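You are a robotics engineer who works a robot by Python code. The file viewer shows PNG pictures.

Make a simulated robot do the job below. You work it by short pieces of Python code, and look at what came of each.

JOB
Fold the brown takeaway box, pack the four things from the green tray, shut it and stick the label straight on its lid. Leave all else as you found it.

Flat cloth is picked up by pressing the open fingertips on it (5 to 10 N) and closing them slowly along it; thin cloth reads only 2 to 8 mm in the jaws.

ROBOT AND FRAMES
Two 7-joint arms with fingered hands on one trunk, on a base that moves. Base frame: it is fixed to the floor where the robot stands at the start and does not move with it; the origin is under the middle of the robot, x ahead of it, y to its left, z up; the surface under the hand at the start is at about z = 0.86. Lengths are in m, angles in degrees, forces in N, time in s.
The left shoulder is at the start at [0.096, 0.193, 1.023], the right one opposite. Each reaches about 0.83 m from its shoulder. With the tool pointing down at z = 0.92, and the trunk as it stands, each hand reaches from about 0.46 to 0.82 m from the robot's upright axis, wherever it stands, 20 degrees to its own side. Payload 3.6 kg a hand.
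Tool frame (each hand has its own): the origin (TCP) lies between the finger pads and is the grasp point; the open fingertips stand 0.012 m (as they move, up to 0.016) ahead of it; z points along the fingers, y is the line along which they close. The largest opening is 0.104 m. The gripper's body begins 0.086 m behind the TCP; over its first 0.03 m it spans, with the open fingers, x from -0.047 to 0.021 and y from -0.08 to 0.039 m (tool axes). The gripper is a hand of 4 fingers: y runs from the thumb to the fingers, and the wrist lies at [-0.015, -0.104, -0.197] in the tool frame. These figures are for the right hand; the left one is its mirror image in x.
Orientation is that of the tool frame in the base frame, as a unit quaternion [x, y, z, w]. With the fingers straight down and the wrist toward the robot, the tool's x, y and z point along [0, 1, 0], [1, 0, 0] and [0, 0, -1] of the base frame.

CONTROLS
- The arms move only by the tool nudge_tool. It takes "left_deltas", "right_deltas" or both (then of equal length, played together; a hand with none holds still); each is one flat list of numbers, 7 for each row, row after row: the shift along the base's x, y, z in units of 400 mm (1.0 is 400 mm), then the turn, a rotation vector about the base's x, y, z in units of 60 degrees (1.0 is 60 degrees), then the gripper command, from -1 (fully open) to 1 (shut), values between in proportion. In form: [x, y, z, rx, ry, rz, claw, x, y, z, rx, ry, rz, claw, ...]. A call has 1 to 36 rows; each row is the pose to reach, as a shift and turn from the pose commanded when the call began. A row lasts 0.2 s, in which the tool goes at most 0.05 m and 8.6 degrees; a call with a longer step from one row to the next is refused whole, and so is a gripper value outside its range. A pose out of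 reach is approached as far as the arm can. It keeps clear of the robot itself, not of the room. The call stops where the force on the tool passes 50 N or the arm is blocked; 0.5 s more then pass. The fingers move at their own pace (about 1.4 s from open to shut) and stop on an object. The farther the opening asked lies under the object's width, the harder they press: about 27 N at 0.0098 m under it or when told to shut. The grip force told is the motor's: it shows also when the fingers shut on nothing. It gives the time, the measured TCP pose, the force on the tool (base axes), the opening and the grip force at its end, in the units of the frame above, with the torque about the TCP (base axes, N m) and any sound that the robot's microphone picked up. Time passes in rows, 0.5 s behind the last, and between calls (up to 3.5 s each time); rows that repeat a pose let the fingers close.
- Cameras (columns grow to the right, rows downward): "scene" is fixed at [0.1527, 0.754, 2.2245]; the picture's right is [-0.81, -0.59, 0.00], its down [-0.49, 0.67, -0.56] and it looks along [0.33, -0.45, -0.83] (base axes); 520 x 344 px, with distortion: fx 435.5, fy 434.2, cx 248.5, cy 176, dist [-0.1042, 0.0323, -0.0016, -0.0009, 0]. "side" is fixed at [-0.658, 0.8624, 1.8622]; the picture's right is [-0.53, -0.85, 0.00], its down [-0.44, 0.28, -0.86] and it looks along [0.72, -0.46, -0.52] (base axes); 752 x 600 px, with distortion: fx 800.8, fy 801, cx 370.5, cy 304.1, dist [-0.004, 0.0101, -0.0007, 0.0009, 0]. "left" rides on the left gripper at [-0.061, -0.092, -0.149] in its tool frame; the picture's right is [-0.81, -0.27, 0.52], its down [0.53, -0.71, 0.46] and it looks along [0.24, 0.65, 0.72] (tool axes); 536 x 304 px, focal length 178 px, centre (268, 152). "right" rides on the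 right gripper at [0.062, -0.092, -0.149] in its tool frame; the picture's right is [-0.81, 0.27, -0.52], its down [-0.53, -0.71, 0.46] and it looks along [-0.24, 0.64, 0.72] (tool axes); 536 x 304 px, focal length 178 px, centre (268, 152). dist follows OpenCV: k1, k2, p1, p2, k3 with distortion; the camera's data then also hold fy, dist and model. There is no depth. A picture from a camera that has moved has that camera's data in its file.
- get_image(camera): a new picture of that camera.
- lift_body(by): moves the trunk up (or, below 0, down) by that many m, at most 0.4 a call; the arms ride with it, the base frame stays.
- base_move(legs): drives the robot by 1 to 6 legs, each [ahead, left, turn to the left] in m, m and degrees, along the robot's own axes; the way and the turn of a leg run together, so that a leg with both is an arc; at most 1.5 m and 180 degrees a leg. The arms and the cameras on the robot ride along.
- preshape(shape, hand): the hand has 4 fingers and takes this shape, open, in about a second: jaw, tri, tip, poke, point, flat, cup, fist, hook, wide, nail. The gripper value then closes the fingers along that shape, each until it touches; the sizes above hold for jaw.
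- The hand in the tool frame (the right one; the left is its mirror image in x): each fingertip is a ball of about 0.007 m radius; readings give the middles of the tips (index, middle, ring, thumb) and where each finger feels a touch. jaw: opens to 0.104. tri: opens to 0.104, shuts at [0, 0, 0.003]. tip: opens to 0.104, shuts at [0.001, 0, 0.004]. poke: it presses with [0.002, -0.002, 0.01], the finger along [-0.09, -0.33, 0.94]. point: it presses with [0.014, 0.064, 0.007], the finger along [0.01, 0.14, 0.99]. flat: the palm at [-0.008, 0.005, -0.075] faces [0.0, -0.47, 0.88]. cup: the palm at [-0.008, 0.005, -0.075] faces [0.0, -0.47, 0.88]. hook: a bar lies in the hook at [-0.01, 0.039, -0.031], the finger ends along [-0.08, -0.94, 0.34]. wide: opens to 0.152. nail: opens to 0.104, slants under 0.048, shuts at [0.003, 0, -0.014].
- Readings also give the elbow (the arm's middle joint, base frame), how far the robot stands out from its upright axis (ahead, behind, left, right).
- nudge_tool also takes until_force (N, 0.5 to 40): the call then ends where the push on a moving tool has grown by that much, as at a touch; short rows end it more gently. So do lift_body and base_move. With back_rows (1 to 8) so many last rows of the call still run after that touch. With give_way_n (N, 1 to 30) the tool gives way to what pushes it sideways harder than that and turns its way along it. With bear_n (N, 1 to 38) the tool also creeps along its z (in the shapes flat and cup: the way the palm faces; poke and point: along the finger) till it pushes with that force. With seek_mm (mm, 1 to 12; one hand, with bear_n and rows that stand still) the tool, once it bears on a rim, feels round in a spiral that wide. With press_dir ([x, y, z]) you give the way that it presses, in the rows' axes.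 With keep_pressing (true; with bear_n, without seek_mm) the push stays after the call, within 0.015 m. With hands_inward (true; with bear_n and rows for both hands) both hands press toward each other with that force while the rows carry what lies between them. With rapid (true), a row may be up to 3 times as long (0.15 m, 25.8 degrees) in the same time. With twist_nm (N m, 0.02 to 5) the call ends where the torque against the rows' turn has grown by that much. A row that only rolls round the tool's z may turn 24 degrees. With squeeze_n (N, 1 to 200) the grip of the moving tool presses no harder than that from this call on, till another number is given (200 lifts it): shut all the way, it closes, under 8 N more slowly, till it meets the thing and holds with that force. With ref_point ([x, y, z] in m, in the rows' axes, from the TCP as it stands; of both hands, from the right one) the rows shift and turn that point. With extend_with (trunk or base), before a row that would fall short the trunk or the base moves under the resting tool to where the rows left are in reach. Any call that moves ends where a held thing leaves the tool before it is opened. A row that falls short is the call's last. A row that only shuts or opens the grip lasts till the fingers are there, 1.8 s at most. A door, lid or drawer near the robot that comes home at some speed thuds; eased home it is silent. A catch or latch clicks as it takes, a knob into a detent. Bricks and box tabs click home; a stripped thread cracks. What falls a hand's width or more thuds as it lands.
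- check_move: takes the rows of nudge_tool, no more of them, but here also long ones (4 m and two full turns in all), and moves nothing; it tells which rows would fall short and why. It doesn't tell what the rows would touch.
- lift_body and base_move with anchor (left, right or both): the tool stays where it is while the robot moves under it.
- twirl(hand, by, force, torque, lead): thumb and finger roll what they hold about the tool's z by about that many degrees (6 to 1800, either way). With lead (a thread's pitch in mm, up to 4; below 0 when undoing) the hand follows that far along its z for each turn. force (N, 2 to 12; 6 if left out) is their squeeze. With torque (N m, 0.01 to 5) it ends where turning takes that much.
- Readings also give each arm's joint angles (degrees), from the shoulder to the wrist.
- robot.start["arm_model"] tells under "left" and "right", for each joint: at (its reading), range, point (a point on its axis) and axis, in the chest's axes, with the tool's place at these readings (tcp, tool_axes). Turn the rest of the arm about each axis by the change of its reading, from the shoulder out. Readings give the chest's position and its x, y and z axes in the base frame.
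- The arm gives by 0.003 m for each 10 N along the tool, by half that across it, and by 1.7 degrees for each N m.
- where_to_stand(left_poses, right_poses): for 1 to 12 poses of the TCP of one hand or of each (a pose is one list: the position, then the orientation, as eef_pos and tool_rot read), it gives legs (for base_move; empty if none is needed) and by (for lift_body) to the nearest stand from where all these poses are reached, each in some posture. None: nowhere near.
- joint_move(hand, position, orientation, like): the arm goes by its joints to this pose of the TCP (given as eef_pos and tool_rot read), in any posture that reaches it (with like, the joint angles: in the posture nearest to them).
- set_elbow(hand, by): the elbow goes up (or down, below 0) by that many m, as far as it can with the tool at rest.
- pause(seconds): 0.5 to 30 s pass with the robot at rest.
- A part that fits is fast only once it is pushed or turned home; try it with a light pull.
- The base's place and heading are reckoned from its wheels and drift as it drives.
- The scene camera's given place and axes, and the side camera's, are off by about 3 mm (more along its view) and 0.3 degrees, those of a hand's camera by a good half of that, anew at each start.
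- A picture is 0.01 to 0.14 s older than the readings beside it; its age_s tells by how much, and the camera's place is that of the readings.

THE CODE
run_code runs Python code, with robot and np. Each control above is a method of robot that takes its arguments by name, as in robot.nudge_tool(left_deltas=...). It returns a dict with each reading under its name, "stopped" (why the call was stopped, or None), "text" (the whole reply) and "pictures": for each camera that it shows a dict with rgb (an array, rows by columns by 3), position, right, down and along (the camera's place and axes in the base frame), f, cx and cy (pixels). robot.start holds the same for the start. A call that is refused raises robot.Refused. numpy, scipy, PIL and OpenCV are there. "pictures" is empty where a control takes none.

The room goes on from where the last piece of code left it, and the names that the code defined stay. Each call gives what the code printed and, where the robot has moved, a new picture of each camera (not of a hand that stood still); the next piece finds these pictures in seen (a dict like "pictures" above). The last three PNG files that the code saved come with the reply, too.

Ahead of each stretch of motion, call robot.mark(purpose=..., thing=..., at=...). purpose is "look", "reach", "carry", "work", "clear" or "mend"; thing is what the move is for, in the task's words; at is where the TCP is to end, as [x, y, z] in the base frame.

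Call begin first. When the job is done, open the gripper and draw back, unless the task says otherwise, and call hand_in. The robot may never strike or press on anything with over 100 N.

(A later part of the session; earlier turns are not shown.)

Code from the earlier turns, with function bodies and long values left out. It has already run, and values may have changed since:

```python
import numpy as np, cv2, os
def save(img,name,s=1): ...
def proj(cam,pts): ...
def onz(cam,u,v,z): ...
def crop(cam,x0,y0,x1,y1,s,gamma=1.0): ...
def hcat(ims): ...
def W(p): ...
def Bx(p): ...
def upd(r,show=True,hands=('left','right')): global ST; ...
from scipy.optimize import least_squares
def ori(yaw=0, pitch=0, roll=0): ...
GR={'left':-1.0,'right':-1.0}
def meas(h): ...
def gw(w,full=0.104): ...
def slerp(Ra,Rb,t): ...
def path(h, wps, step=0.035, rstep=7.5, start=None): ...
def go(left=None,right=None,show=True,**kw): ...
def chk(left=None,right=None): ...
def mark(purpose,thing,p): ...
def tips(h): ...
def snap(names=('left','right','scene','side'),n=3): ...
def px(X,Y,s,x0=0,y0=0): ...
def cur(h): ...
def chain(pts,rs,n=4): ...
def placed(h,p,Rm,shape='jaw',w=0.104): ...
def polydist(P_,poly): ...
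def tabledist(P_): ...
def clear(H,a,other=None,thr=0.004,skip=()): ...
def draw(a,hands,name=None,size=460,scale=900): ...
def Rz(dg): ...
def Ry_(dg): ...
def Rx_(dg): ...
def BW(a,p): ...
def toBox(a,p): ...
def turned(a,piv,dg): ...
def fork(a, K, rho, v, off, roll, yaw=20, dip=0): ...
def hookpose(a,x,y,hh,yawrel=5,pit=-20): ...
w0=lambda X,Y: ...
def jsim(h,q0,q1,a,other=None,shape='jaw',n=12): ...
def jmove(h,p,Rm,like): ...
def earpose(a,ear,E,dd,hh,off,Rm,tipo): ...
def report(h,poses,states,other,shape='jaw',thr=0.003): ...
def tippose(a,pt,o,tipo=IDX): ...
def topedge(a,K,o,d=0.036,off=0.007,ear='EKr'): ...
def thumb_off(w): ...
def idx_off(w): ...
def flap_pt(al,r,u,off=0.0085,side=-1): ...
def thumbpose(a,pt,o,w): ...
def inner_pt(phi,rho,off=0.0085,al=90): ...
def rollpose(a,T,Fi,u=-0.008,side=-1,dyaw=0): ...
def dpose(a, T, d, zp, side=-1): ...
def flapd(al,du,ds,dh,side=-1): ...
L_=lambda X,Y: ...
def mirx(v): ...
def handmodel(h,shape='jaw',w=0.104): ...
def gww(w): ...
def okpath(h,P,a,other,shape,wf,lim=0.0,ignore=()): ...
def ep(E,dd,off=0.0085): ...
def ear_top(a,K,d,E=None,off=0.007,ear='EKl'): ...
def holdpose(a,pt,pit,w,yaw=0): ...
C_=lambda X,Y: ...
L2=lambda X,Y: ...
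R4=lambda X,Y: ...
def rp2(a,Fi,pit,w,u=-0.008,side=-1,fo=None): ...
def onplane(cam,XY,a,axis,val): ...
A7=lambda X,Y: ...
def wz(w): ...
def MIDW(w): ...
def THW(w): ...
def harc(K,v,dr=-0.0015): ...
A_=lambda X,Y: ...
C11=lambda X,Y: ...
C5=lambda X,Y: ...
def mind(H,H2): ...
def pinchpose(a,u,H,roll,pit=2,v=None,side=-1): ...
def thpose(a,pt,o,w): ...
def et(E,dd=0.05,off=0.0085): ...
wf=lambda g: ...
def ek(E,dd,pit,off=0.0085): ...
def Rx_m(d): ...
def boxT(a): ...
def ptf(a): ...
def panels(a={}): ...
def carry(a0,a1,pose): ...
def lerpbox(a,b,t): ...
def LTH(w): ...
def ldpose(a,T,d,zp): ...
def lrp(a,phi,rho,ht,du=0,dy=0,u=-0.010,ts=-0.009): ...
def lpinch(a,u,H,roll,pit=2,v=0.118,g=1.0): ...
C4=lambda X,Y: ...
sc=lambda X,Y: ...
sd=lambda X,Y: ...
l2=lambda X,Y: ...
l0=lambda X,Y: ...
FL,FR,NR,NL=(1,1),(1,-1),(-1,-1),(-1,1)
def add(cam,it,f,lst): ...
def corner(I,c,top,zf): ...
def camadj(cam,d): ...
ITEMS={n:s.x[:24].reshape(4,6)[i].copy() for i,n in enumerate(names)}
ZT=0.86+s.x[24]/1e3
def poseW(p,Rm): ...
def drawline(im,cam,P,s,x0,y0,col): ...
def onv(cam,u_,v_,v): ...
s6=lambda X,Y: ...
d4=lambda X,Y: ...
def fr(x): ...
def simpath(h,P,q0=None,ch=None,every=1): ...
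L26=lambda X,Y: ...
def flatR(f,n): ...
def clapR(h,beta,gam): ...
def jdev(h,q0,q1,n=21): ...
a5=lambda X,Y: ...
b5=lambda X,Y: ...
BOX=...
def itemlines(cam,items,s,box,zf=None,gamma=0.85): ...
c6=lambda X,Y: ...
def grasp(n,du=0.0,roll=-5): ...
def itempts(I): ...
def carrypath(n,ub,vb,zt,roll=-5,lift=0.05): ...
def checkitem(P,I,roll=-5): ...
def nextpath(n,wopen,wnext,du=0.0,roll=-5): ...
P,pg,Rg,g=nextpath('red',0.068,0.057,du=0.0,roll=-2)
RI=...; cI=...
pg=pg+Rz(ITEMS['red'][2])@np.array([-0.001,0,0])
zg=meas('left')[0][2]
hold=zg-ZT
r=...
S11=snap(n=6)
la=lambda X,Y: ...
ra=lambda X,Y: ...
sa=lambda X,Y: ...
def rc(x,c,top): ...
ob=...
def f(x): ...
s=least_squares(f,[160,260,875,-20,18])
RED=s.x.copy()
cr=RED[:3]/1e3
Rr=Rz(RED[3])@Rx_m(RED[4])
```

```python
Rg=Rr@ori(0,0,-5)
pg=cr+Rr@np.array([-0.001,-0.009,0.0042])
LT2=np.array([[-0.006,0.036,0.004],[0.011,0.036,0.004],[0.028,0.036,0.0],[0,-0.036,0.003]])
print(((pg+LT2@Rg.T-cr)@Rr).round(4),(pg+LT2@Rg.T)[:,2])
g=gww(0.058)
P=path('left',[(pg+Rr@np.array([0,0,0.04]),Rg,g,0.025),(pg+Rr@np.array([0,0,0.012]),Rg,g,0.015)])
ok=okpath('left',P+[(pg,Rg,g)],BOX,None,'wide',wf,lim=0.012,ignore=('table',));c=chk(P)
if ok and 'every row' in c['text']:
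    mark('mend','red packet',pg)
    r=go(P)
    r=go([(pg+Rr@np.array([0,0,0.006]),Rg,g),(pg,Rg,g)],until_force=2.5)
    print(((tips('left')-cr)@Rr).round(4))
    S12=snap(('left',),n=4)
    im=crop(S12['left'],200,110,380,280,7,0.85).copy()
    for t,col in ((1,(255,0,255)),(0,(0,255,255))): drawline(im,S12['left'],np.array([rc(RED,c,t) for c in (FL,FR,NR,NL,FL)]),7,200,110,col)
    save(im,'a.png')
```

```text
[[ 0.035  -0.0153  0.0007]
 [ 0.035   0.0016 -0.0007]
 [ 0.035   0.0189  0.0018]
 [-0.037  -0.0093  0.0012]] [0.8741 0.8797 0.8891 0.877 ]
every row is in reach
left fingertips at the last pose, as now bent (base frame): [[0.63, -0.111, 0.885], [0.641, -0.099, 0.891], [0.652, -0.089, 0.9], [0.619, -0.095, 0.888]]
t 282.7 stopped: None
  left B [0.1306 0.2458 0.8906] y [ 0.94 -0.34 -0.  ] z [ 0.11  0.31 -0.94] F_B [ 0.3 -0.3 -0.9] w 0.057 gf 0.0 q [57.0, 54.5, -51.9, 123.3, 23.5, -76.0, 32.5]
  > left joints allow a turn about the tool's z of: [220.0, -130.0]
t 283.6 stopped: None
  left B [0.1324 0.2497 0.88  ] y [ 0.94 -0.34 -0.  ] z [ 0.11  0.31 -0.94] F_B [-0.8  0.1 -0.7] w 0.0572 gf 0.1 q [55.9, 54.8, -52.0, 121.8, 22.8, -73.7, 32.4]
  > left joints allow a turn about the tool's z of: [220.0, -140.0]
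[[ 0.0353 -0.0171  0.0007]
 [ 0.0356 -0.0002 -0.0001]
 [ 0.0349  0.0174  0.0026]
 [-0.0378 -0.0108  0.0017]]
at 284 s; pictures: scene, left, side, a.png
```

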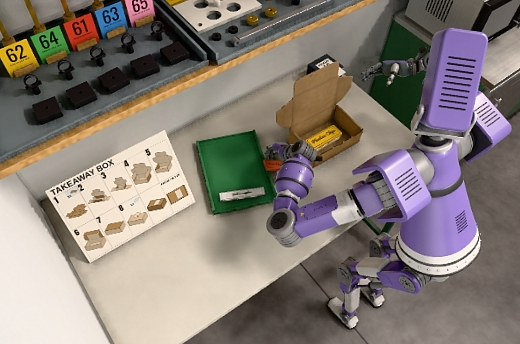

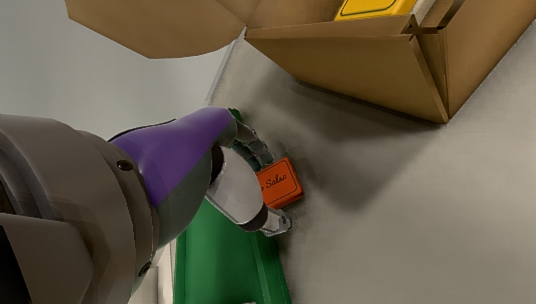

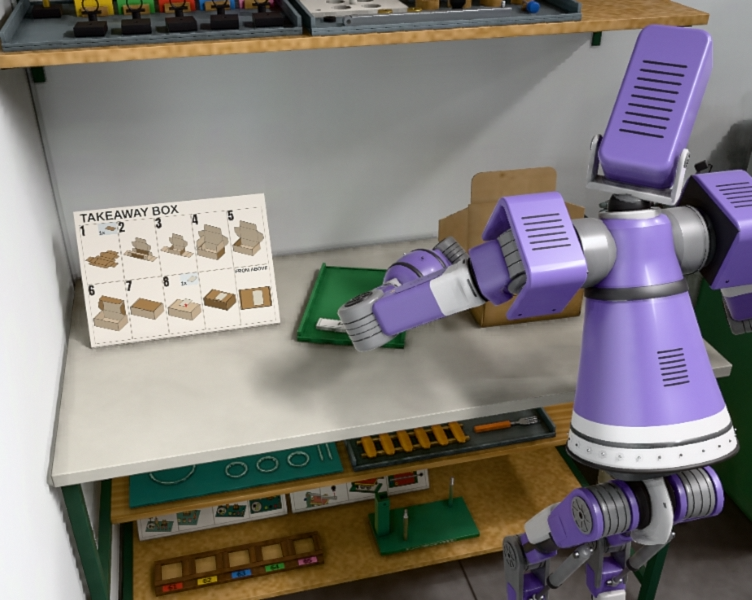

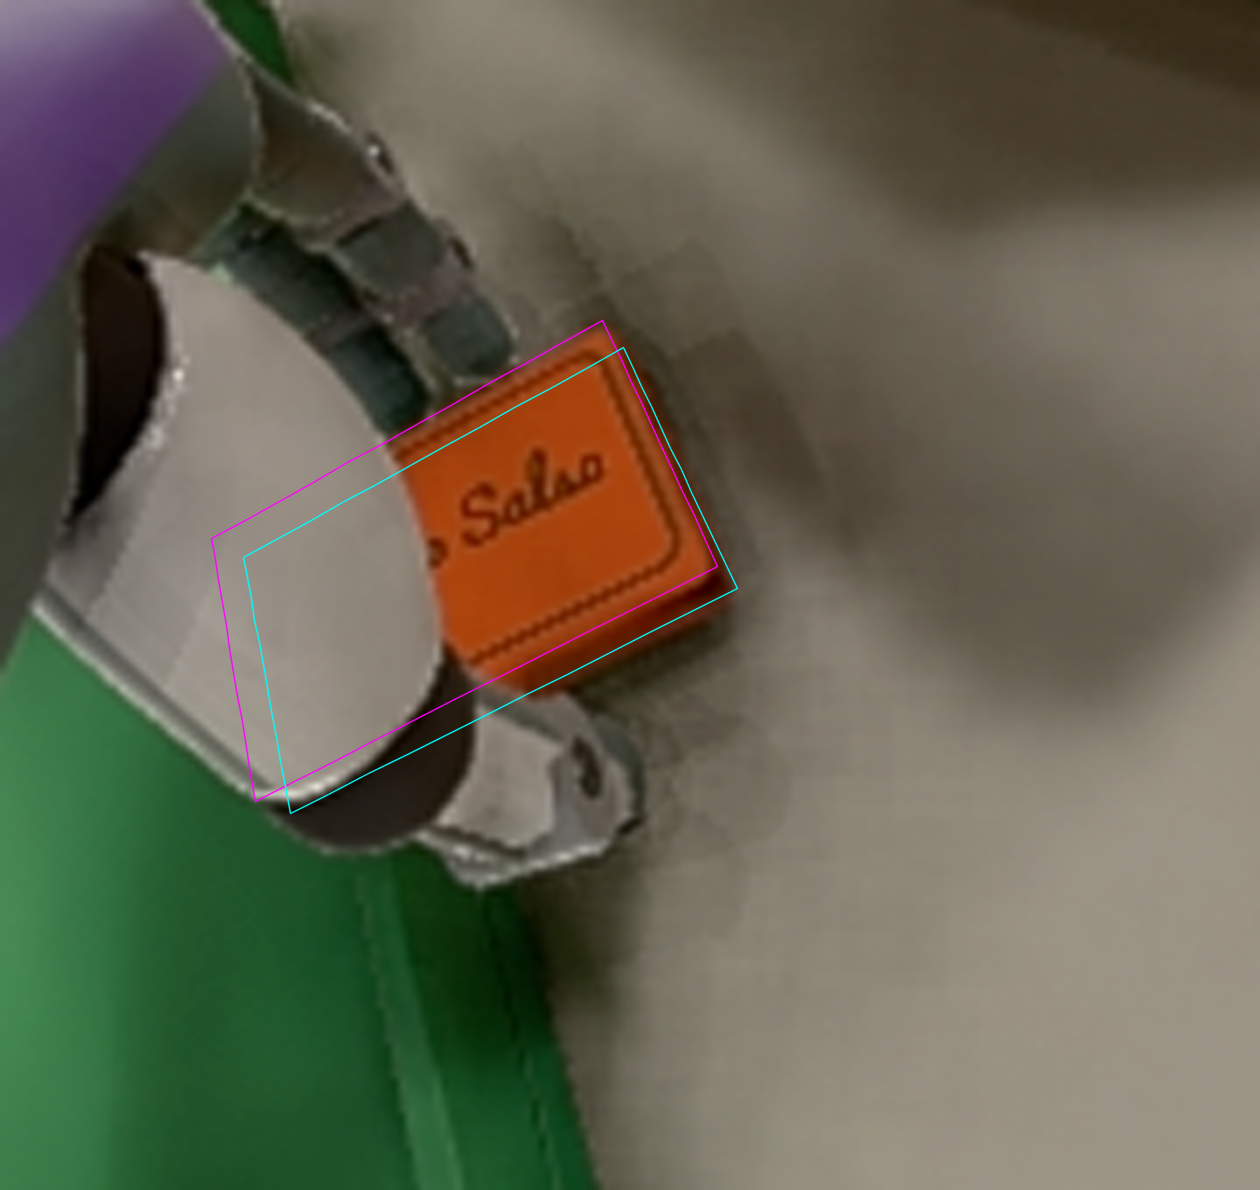

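```python
r=go([(*cur('left'),1.0)]*2,squeeze_n=8)
print(((tips('left')-cr)@Rr).round(4))
if 0.036<r['left_grip_width']<0.05:
    p0,R0_=cur('left');Rb=Rz(BOX['yaw'])@ori(0,0,-5)
    pb=BW(BOX,(0.005,-0.007,0));pb[2]=0.889+0.012;top=np.r_[pb[:2],0.985]
    P=path('left',[(p0+[0,0,0.012],R0_,1,0.012),(p0+[0,-0.005,0.06],slerp(R0_,Rb,0.4),1,0.025),(np.array([0.127,0.19,0.985]),slerp(R0_,Rb,0.8),1,0.035),(top+[0,0.035,0],Rb,1,0.04),(top-[0,0,0.012],Rb,1,0.04),(pb+[0,0,0.012],Rb,1,0.03)])
    if checkitem(P,ITEMS['red']) and okpath('left',P,BOX,None,'jaw',lambda g:0.045,lim=0.008,ignore=('floor','table')) and 'every row' in chk(P)['text']:
        mark('carry','red packet into the box',pb)
        r=go(P)
```

```text
t 285.1 stopped: None
  left B [0.1325 0.2495 0.8803] y [ 0.94 -0.34 -0.  ] z [ 0.11  0.31 -0.94] F_B [0.2 0.4 0.2] w 0.0388 gf 7.5 q [55.9, 54.8, -52.0, 121.8, 22.8, -73.7, 32.4]
  > left_mean force: [0.05, 0.08, -0.04]
  > left_touch: [[-0.006, 0.0208, 0.0044], [0.0119, 0.0207, 0.0045], [0.0281, 0.0199, 0.0006], [-0.0009, -0.0239, 0.0031]]
  > right_mean force: [-0.18, -0.09, -0.16]
  > left joints allow a turn about the tool's z of: [220.0, -140.0]
[[ 0.0249 -0.0168  0.002 ]
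 [ 0.0258 -0.0003 -0.0006]
 [ 0.0258  0.0171  0.0026]
 [-0.03   -0.011   0.0031]]
item []
every row is in reach
left fingertips at the last pose, as now bent (base frame): [[0.573, -0.343, 0.91], [0.579, -0.327, 0.908], [0.585, -0.31, 0.911], [0.524, -0.319, 0.91]]
t 288.2 stopped: None
  left B [0.128  0.0086 0.9134] y [ 1.   -0.05  0.01] z [ 0.   -0.08 -1.  ] F_B [-0.6  0.1 -1.2] w 0.0392 gf 7.6 q [67.3, 20.4, -61.2, 114.0, 18.5, -94.0, 65.6]
  > left_touch: [[-0.0061, 0.0214, 0.0049], [0.0112, 0.0211, 0.0042], [0.0286, 0.0203, 0.0], [0.0002, -0.0246, 0.0035]]
  > left joints allow a turn about the tool's z of: [230.0, -30.0]
at 288 s; pictures: scene, left, side
```

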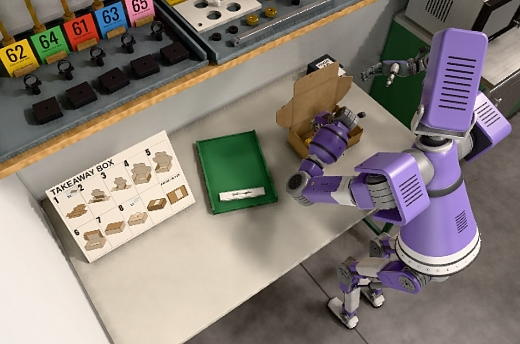

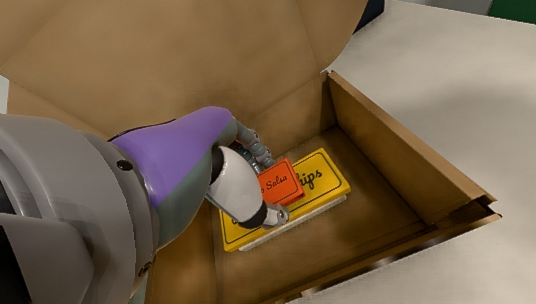

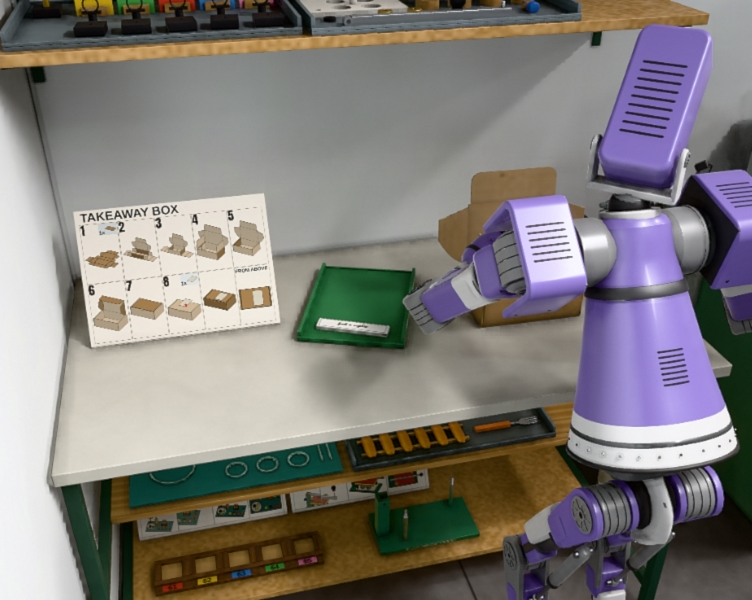

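```python
S13=snap(('left',),n=4)
r=go([(pb+[0,0,0.008-0.004*i],Rb,1) for i in range(5)],until_force=2.0)
zplace=meas('left')[0][2];print(zplace,pb)
I=ITEMS['white'];cI=np.array([I[0]/1e3,I[1]/1e3,0]);RI=Rz(I[2]);Rg=ori(I[2],0,0)
ph=cI+RI@np.array([0,0.003,0])+[0,0,0.91]
p0,R0_=cur('left');g0=gww(0.056);via=BW(BOX,(-0.002,0.17,0));via[2]=0.98
P=[(p0,R0_,g0)]+path('left',[(np.r_[p0[:2],0.955],R0_,g0,0.035),(np.r_[p0[:2]+[0,0.03],0.98],R0_,g0,0.04),(via,slerp(R0_,Rg,0.4),g0,0.045),(ph+[0,-0.03,0.025],Rg,g0,0.045),(ph,Rg,g0,0.04)],start=(p0,R0_,g0))
ok=okpath('left',P,BOX,None,'wide',wf,lim=0.005,ignore=('floor','table'));c=chk(P)
if ok and 'every row' in c['text'] and zplace<0.906:
    mark('reach','fork and napkin pack on the green tray',ph-[0,0,0.036])
    r=go(P)
    r=upd(robot.preshape(shape='nail',hand='left'),hands=('left',));GR['left']=-1
    print(r['left_fingertips'])
```

```text
t 289.4 stopped: stopped in row 4 (left hand): the force on the tool changed by as much as was asked; the commanded pose now lies on the row's line, as far along as the tool got
  left B [0.1274 0.0093 0.9054] y [ 1.   -0.05  0.01] z [ 0.   -0.08 -1.  ] F_B [-0.3  0.2  1. ] w 0.0399 gf 8.4 q [66.5, 20.4, -61.6, 113.4, 17.6, -93.0, 65.6]
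  > left_touch: [[-0.0057, 0.0207, 0.0043], [0.0124, 0.0203, 0.0055], [0.0268, 0.0195, -0.0002], [-0.0003, -0.0234, 0.0032]]
  > left joints allow a turn about the tool's z of: [230.0, -30.0]
  > stopped in row 4 (left hand): the force on the tool changed by as much as was asked; the commanded pose now lies on the row's line, as far along as the tool got
0.9054 [0.1272 0.0096 0.901 ]
every row is in reach
left fingertips at the last pose, as now bent (base frame): [[0.674, 0.061, 0.906], [0.685, 0.073, 0.906], [0.696, 0.085, 0.909], [0.637, 0.104, 0.907]]
t 293.6 stopped: None
  left B [0.1047 0.4339 0.9103] y [ 0.9  -0.43 -0.  ] z [-0. -0. -1.] F_B [ 1.   0.2 -0.4] w 0.0564 gf 0.1 q [37.9, 86.0, -32.3, 100.6, 95.2, -38.2, -19.7]
  > left joints allow a turn about the tool's z of: [150.0, -170.0]
t 294.6 stopped: None
  left B [0.1046 0.4337 0.9104] y [ 0.9  -0.43 -0.  ] z [-0. -0. -1.] F_B [ 1.   0.4 -0.2] w 0.0921 gf 0.1 q [38.0, 86.0, -32.3, 100.7, 95.0, -38.2, -19.4]
[[-0.0001, 0.0579, 0.0027], [0.0091, -0.0036, -0.0419], [0.0242, -0.0071, -0.0526], [0.0004, -0.0593, 0.0023]]
at 295 s; pictures: scene, left, side
```

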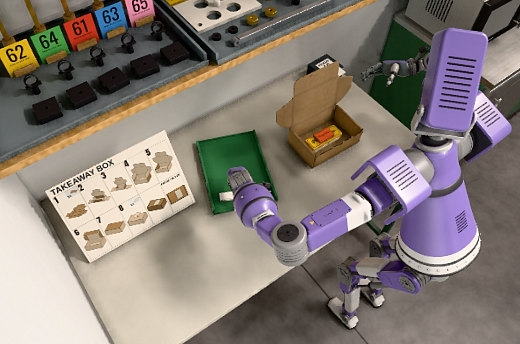

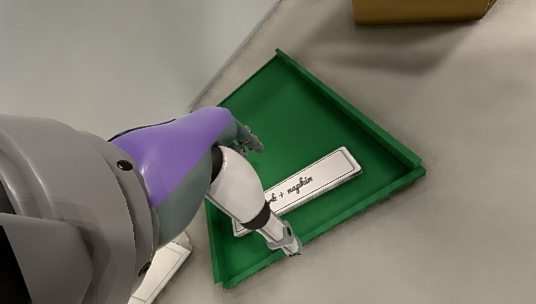

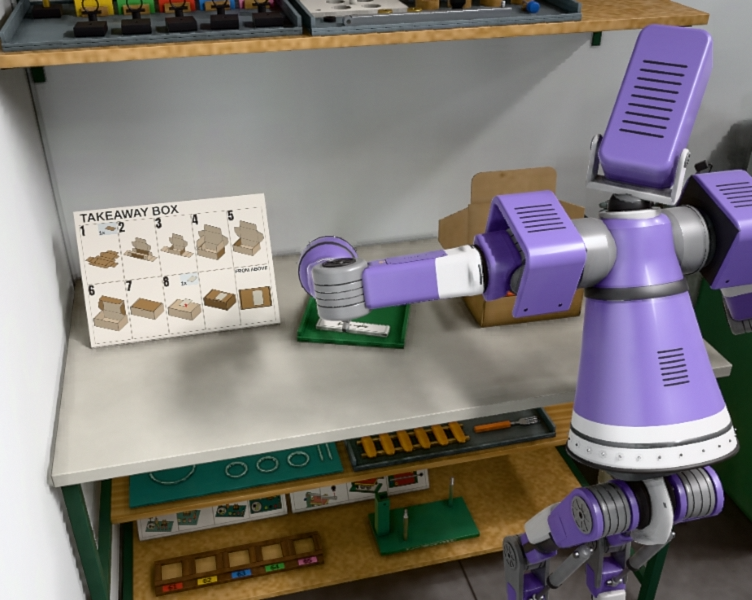

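```python
S14=snap(('left',),n=4)
save(itemlines(S14['left'],{'white':ITEMS['white']},7,(220,120,400,270)),'a.png')
g=gw(0.042)
P=[(ph-[0,0,0.004*i],Rg,g) for i in range(1,6)]
r=go(P)
print(r['left_fingertips']);print(((tips('left')-cI)@RI).round(4))
S15=snap(('left',),n=4)
save(itemlines(S15['left'],{'white':ITEMS['white']},7,(200,100,400,270)),'b.png')
```

```text
t 298.8 stopped: None
  left B [0.1033 0.4334 0.8907] y [ 0.9  -0.43 -0.  ] z [-0. -0. -1.] F_B [-0.3  0.5  0.5] w 0.0412 gf 0.2 q [37.0, 83.9, -33.1, 99.2, 93.7, -36.9, -20.4]
  > left joints allow a turn about the tool's z of: [150.0, -180.0]
[[-0.001, 0.0267, -0.0138], [0.009, -0.0042, -0.0482], [0.0251, -0.0075, -0.0564], [-0.0011, -0.0281, -0.0153]]
[[ 0.0258  0.0017  0.9044]
 [-0.005   0.0117  0.9389]
 [-0.0084  0.0278  0.947 ]
 [-0.029   0.0013  0.9061]]
at 299 s; pictures: scene, left, side, a.png, b.png
```

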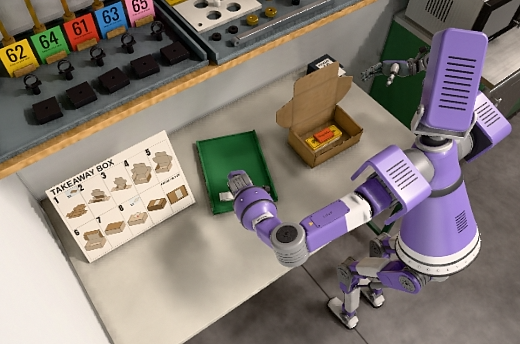

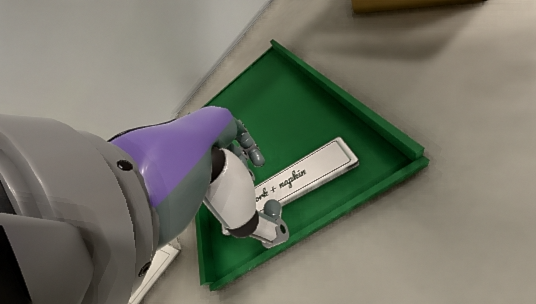

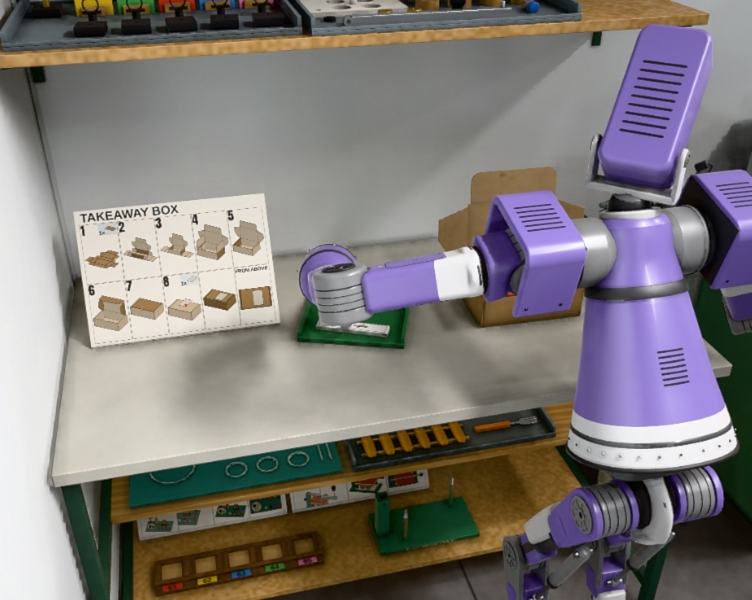

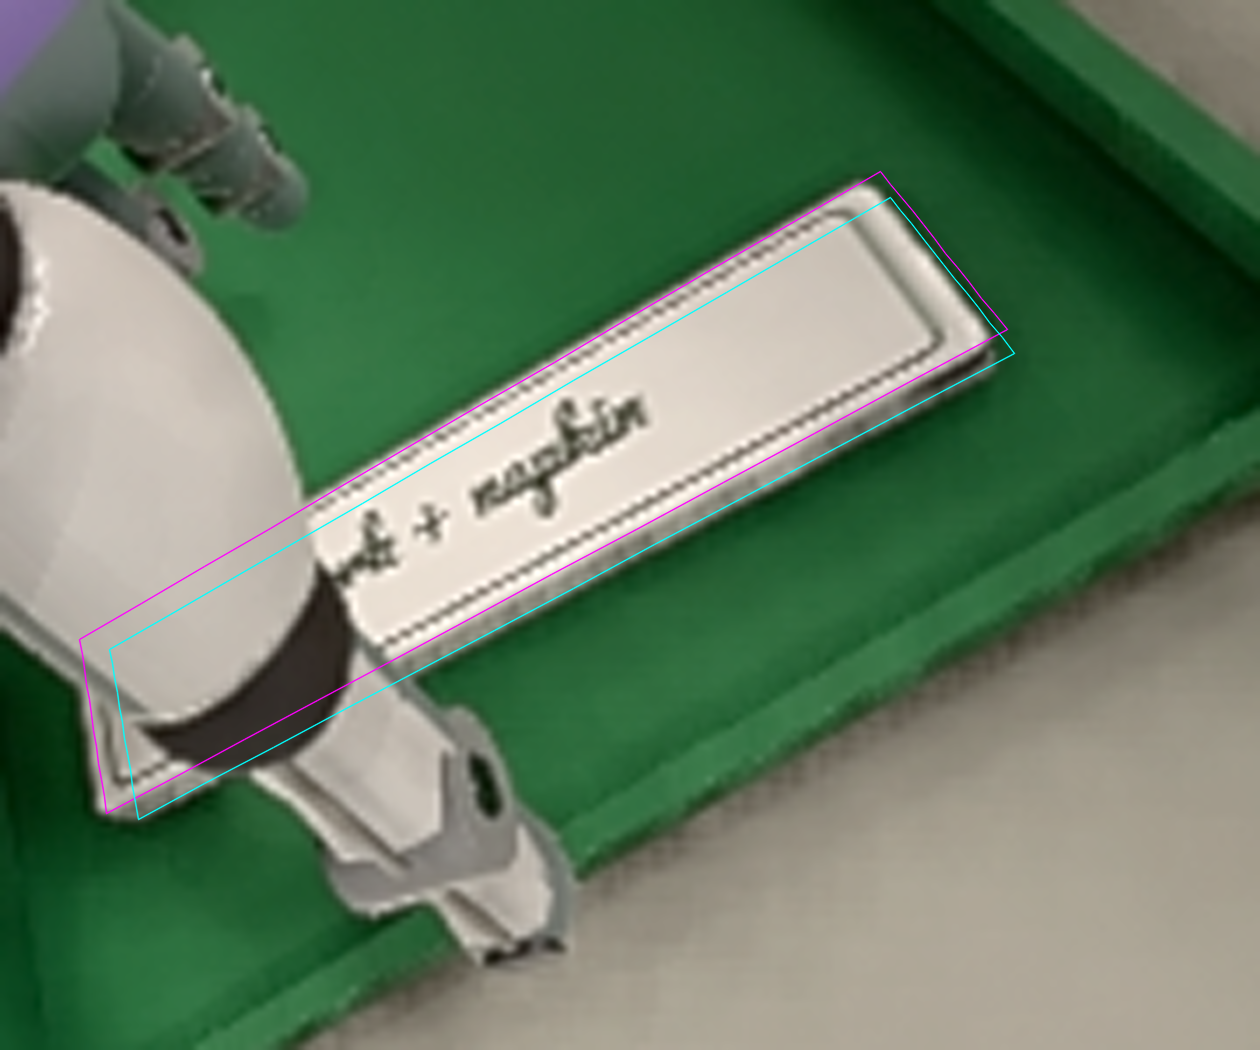

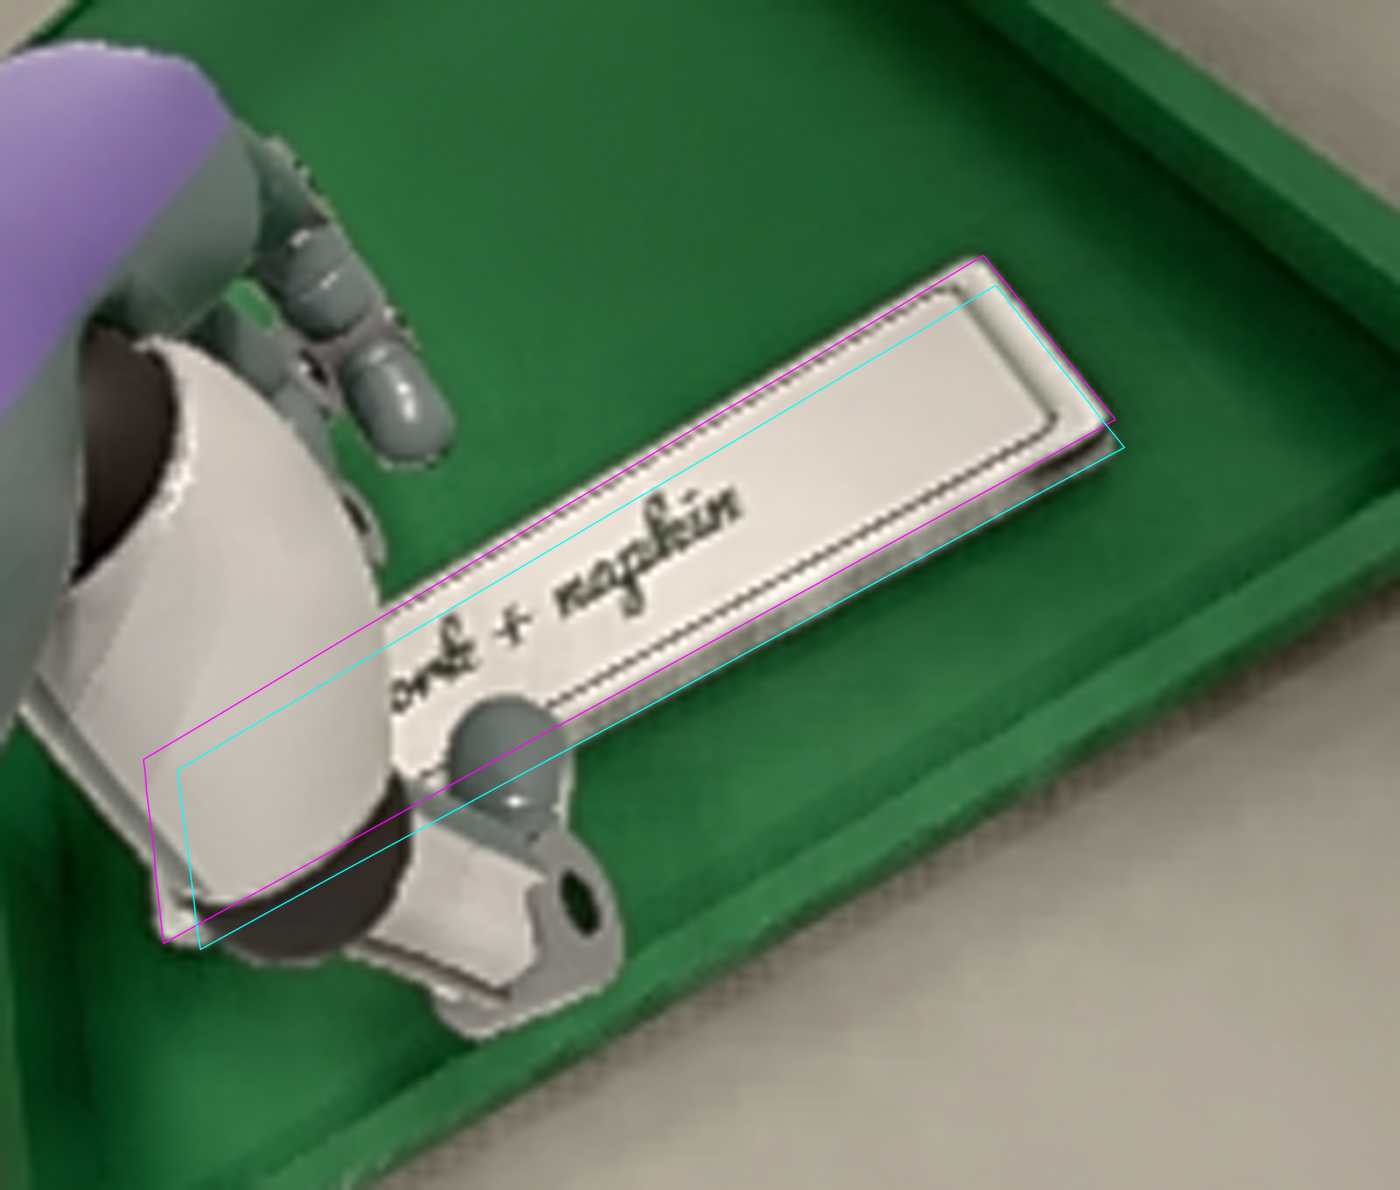

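```python
p0,R0_=cur('left');p1=p0+RI@np.array([0.001,0,0])
r=go([(p1-[0,0,0.012],Rg,g),(p1-[0,0,0.021],Rg,g)])
r=go([(p1-[0,0,0.024+0.003*i],Rg,g) for i in range(4)],until_force=3.0)
print(((tips('left')-cI)@RI).round(4))
r=go([(*cur('left'),1.0)]*2,squeeze_n=5,bear_n=3)
print(((tips('left')-cI)@RI).round(4),r['left_fingertips'])
S16=snap(('left',),n=4)
save(itemlines(S16['left'],{'white':ITEMS['white']},7,(200,100,400,270)),'b.png')
```

```text
t 299.6 stopped: None
  left B [0.1036 0.432  0.8698] y [ 0.9  -0.43 -0.  ] z [-0. -0. -1.] F_B [ 0.  -0.4 -0.3] w 0.0425 gf 0.1 q [36.4, 81.3, -33.8, 97.3, 92.1, -36.0, -21.4]
  > left joints allow a turn about the tool's z of: [150.0, 0.0]
t 301.0 stopped: stopped in row 4 (left hand): the force on the tool changed by as much as was asked; the commanded pose now lies on the row's line, as far along as the tool got
  left B [0.1057 0.4322 0.8616] y [ 0.9  -0.43 -0.  ] z [-0. -0. -1.] F_B [-0.3  0.4  1.6] w 0.0423 gf 0.1 q [36.2, 80.0, -34.0, 96.3, 91.5, -35.6, -22.0]
  > left_touch: [[-0.0051, 0.0235, -0.0062], -, -, -]
  > left joints allow a turn about the tool's z of: [150.0, 0.0]
  > stopped in row 4 (left hand): the force on the tool changed by as much as was asked; the commanded pose now lies on the row's line, as far along as the tool got
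[[ 0.0296  0.0021  0.8752]
 [-0.0022  0.0114  0.9083]
 [-0.0059  0.0275  0.9166]
 [-0.0272  0.0015  0.8768]]
t 302.8 stopped: None
  left B [0.1041 0.4327 0.8601] y [ 0.9  -0.43 -0.  ] z [-0. -0. -1.] F_B [-1.4 -0.3  3.3] w 0.0299 gf 4.8 q [36.2, 79.9, -34.0, 96.2, 91.5, -35.7, -22.1]
  > left_mean force: [0.06, 0.79, 3.74]
  > left_touch: [[-0.0019, 0.0159, -0.0108], -, -, [-0.0012, -0.0178, -0.0132]]
  > right_mean force: [-0.13, -0.35, 0.14]
  > left joints allow a turn about the tool's z of: [150.0, 0.0]
[[ 0.0209 -0.0002  0.8743]
 [-0.0035  0.0112  0.9165]
 [-0.0058  0.0279  0.9228]
 [-0.0231  0.0002  0.8748]] [[-0.0026, 0.0207, -0.0142], [0.0087, -0.0037, -0.0564], [0.0254, -0.006, -0.0628], [-0.002, -0.0233, -0.0146]]
at 303 s; pictures: scene, left, side, b.png
```

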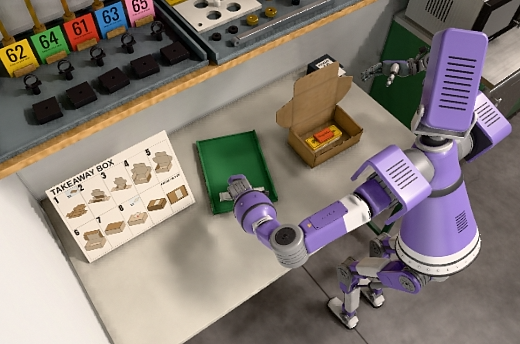

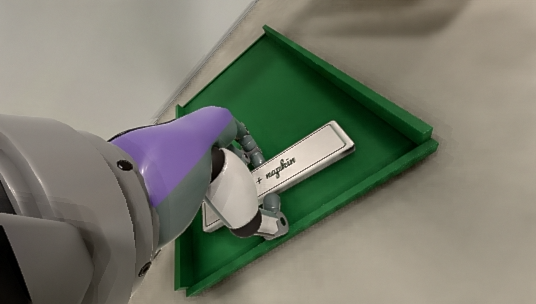

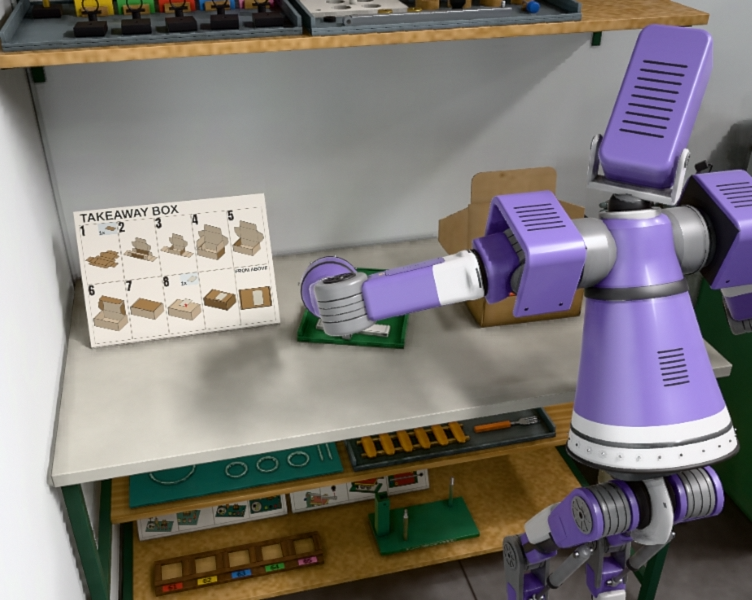

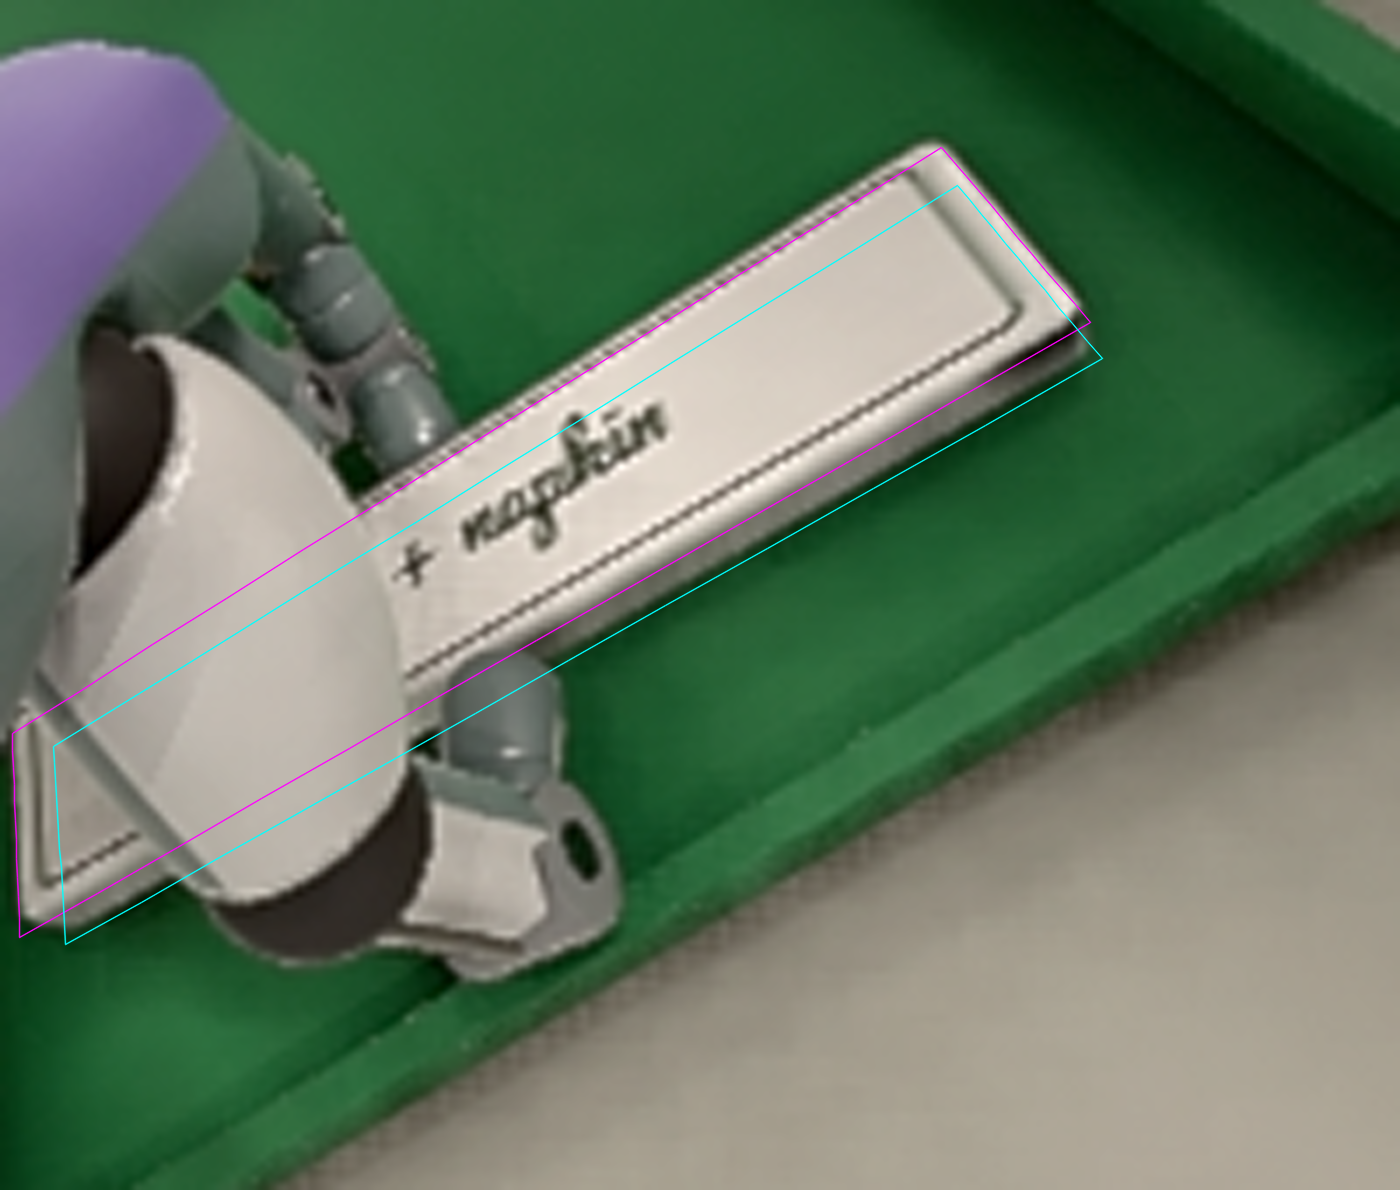

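```python
p0,R0_=cur('left')
mark('carry','fork and napkin pack into the box',BW(BOX,(0.005,0.004,0.035)))
r=go([(p0+[0,0,0.008*i],R0_,1.0) for i in range(1,5)])
S17=snap(('left',),n=3)
dz=meas('left')[0][2]-0.8606
save(itemlines(S17['left'],{'white':ITEMS['white']},7,(200,100,400,270),zf=ZT+dz),'b.png')
```

```text
t 304.1 stopped: None
  left B [0.1052 0.4332 0.8902] y [ 0.9  -0.43 -0.  ] z [-0. -0. -1.] F_B [0.2 1.  0.9] w 0.0294 gf 5.0 q [37.0, 83.5, -32.5, 99.1, 93.1, -37.5, -20.1]
  > left_touch: [[-0.0006, 0.0159, -0.012], -, -, [-0.0013, -0.0175, -0.0133]]
  > left joints allow a turn about the tool's z of: [150.0, -180.0]
at 304 s; pictures: scene, left, side, b.png
```

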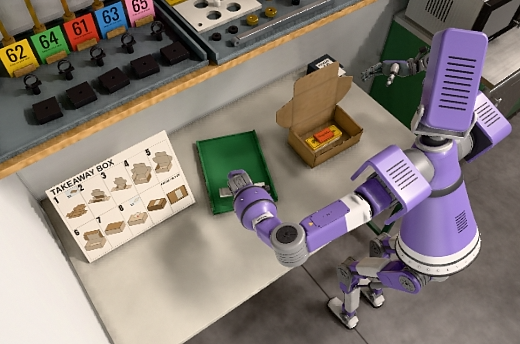

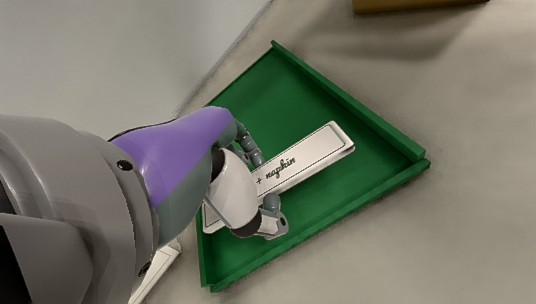

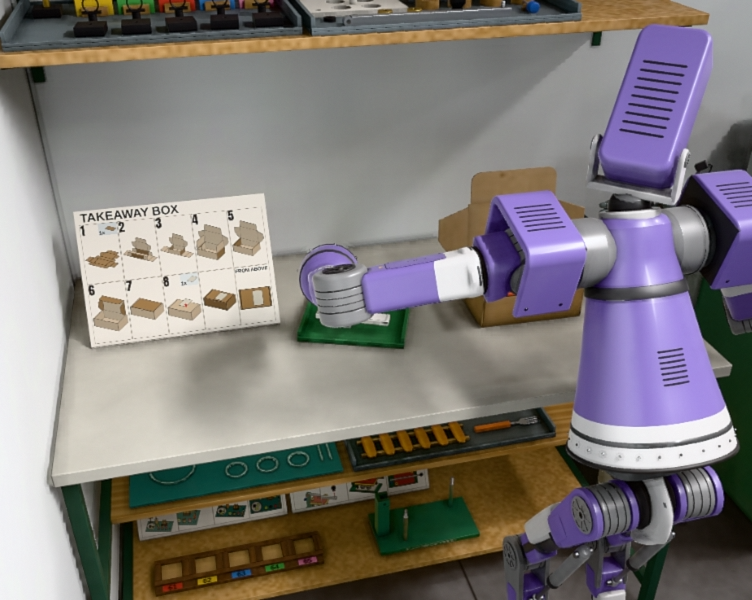

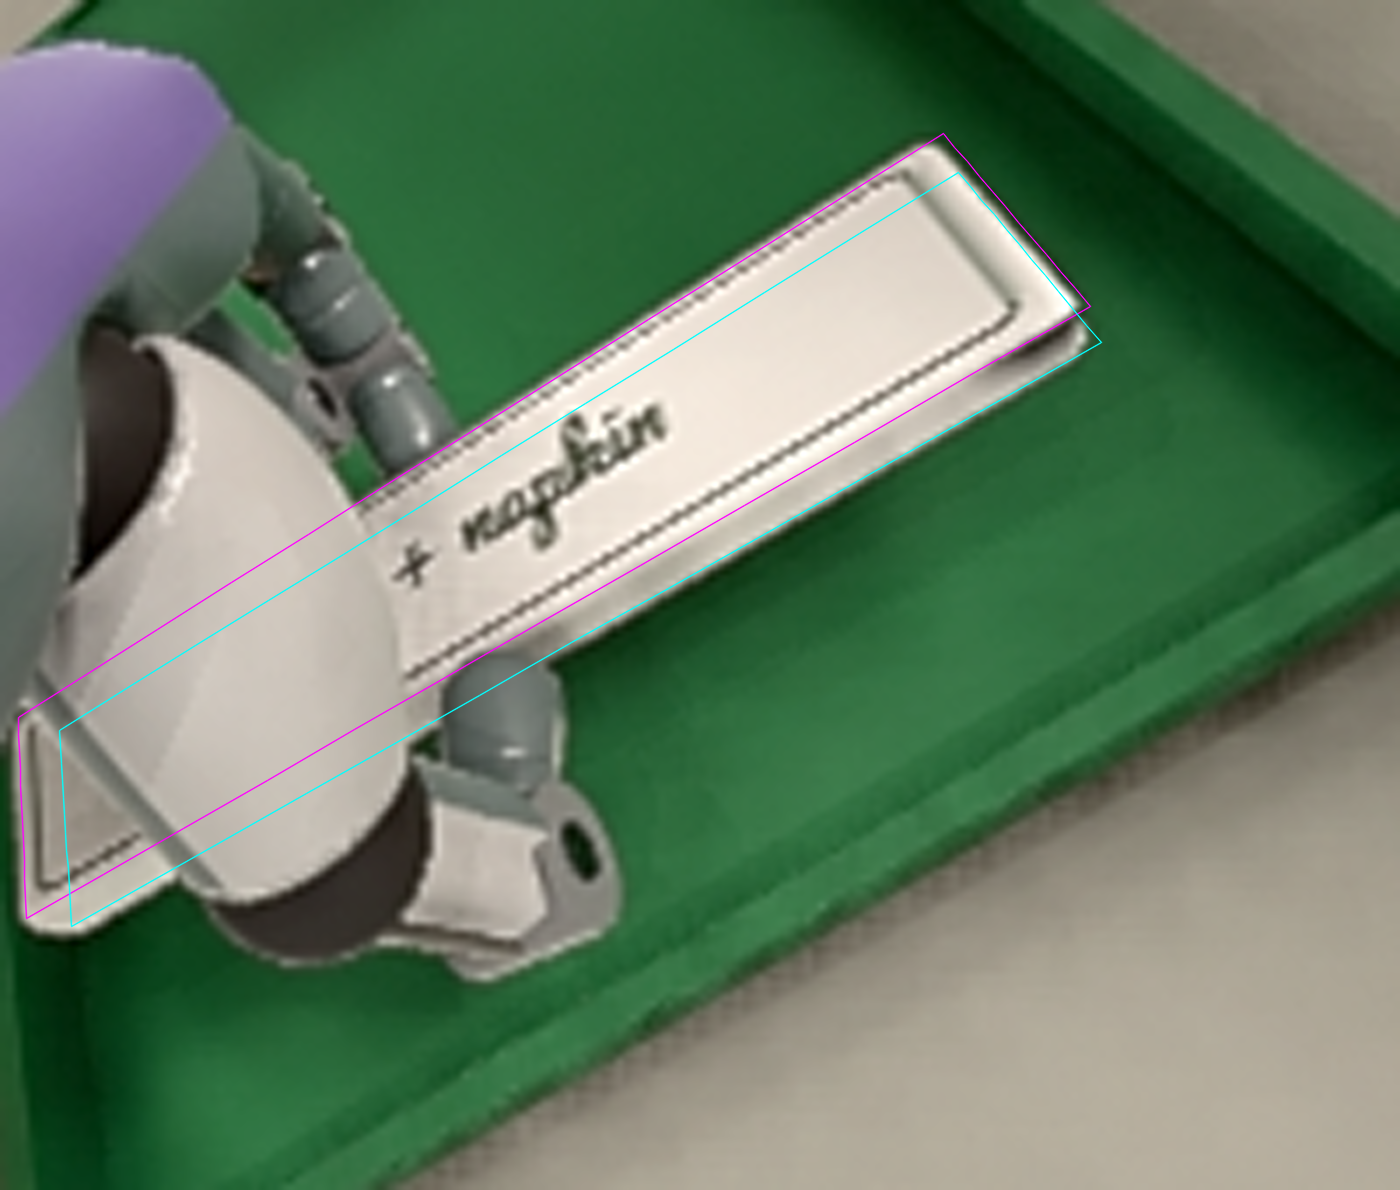

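```python
p0,R0_=cur('left');Rb=Rz(BOX['yaw'])@ori(0,0,0)
pb=np.array([0.1265,0.0205,0.8955]);top=np.r_[pb[:2],0.968]
P=path('left',[(np.array([0.112,0.36,0.94]),slerp(R0_,Rb,0.3),1,0.03),(np.array([0.12,0.245,0.968]),slerp(R0_,Rb,0.7),1,0.035),(top+[0,0.02,0],Rb,1,0.036),(top-[0,0,0.012],Rb,1,0.03),(pb+[0,0,0.014],Rb,1,0.025)])
Pi=[(p+[0,-0.004,0.02],Rm,g) for p,Rm,g in P]
if checkitem(Pi,ITEMS['white'],0) and okpath('left',P,BOX,None,'nail',lambda g:0.03,lim=0.008,ignore=('floor','table')) and 'every row' in chk(P)['text']:
    r=go(P)
    if not r['stopped'] and r['left_grip_width']>0.025:
        S18=snap(('left',),n=4)
        r=go([(pb+[0,0,0.010-0.004*i],Rb,1) for i in range(5)],until_force=1.8)
```

```text
item []
every row is in reach
left fingertips at the last pose, as now bent (base frame): [[0.574, -0.326, 0.923], [0.556, -0.307, 0.966], [0.56, -0.291, 0.973], [0.533, -0.311, 0.924]]
t 307.9 stopped: None
  left B [0.1272 0.0191 0.9065] y [ 1.   -0.04 -0.  ] z [-0.  0. -1.] F_B [-0.2  0.6 -0.5] w 0.0292 gf 5.0 q [66.7, 18.9, -61.3, 112.8, 15.7, -97.9, 62.4]
  > left_touch: [[-0.0022, 0.0157, -0.0127], -, -, [0.0, -0.0167, -0.0138]]
  > left joints allow a turn about the tool's z of: [230.0, -30.0]
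t 309.2 stopped: stopped in row 4 (left hand): the force on the tool changed by as much as was asked; the commanded pose now lies on the row's line, as far along as the tool got
  left B [0.1277 0.0196 0.9   ] y [ 1.   -0.04 -0.  ] z [-0.  0. -1.] F_B [-0.5 -0.5  1. ] w 0.0297 gf 5.1 q [66.0, 19.0, -61.6, 112.2, 15.0, -96.8, 62.4]
  > left_touch: [[-0.0019, 0.0162, -0.013], -, -, [-0.0004, -0.0169, -0.013]]
  > left joints allow a turn about the tool's z of: [230.0, -30.0]
  > stopped in row 4 (left hand): the force on the tool changed by as much as was asked; the commanded pose now lies on the row's line, as far along as the tool got
at 309 s; pictures: scene, left, side
```

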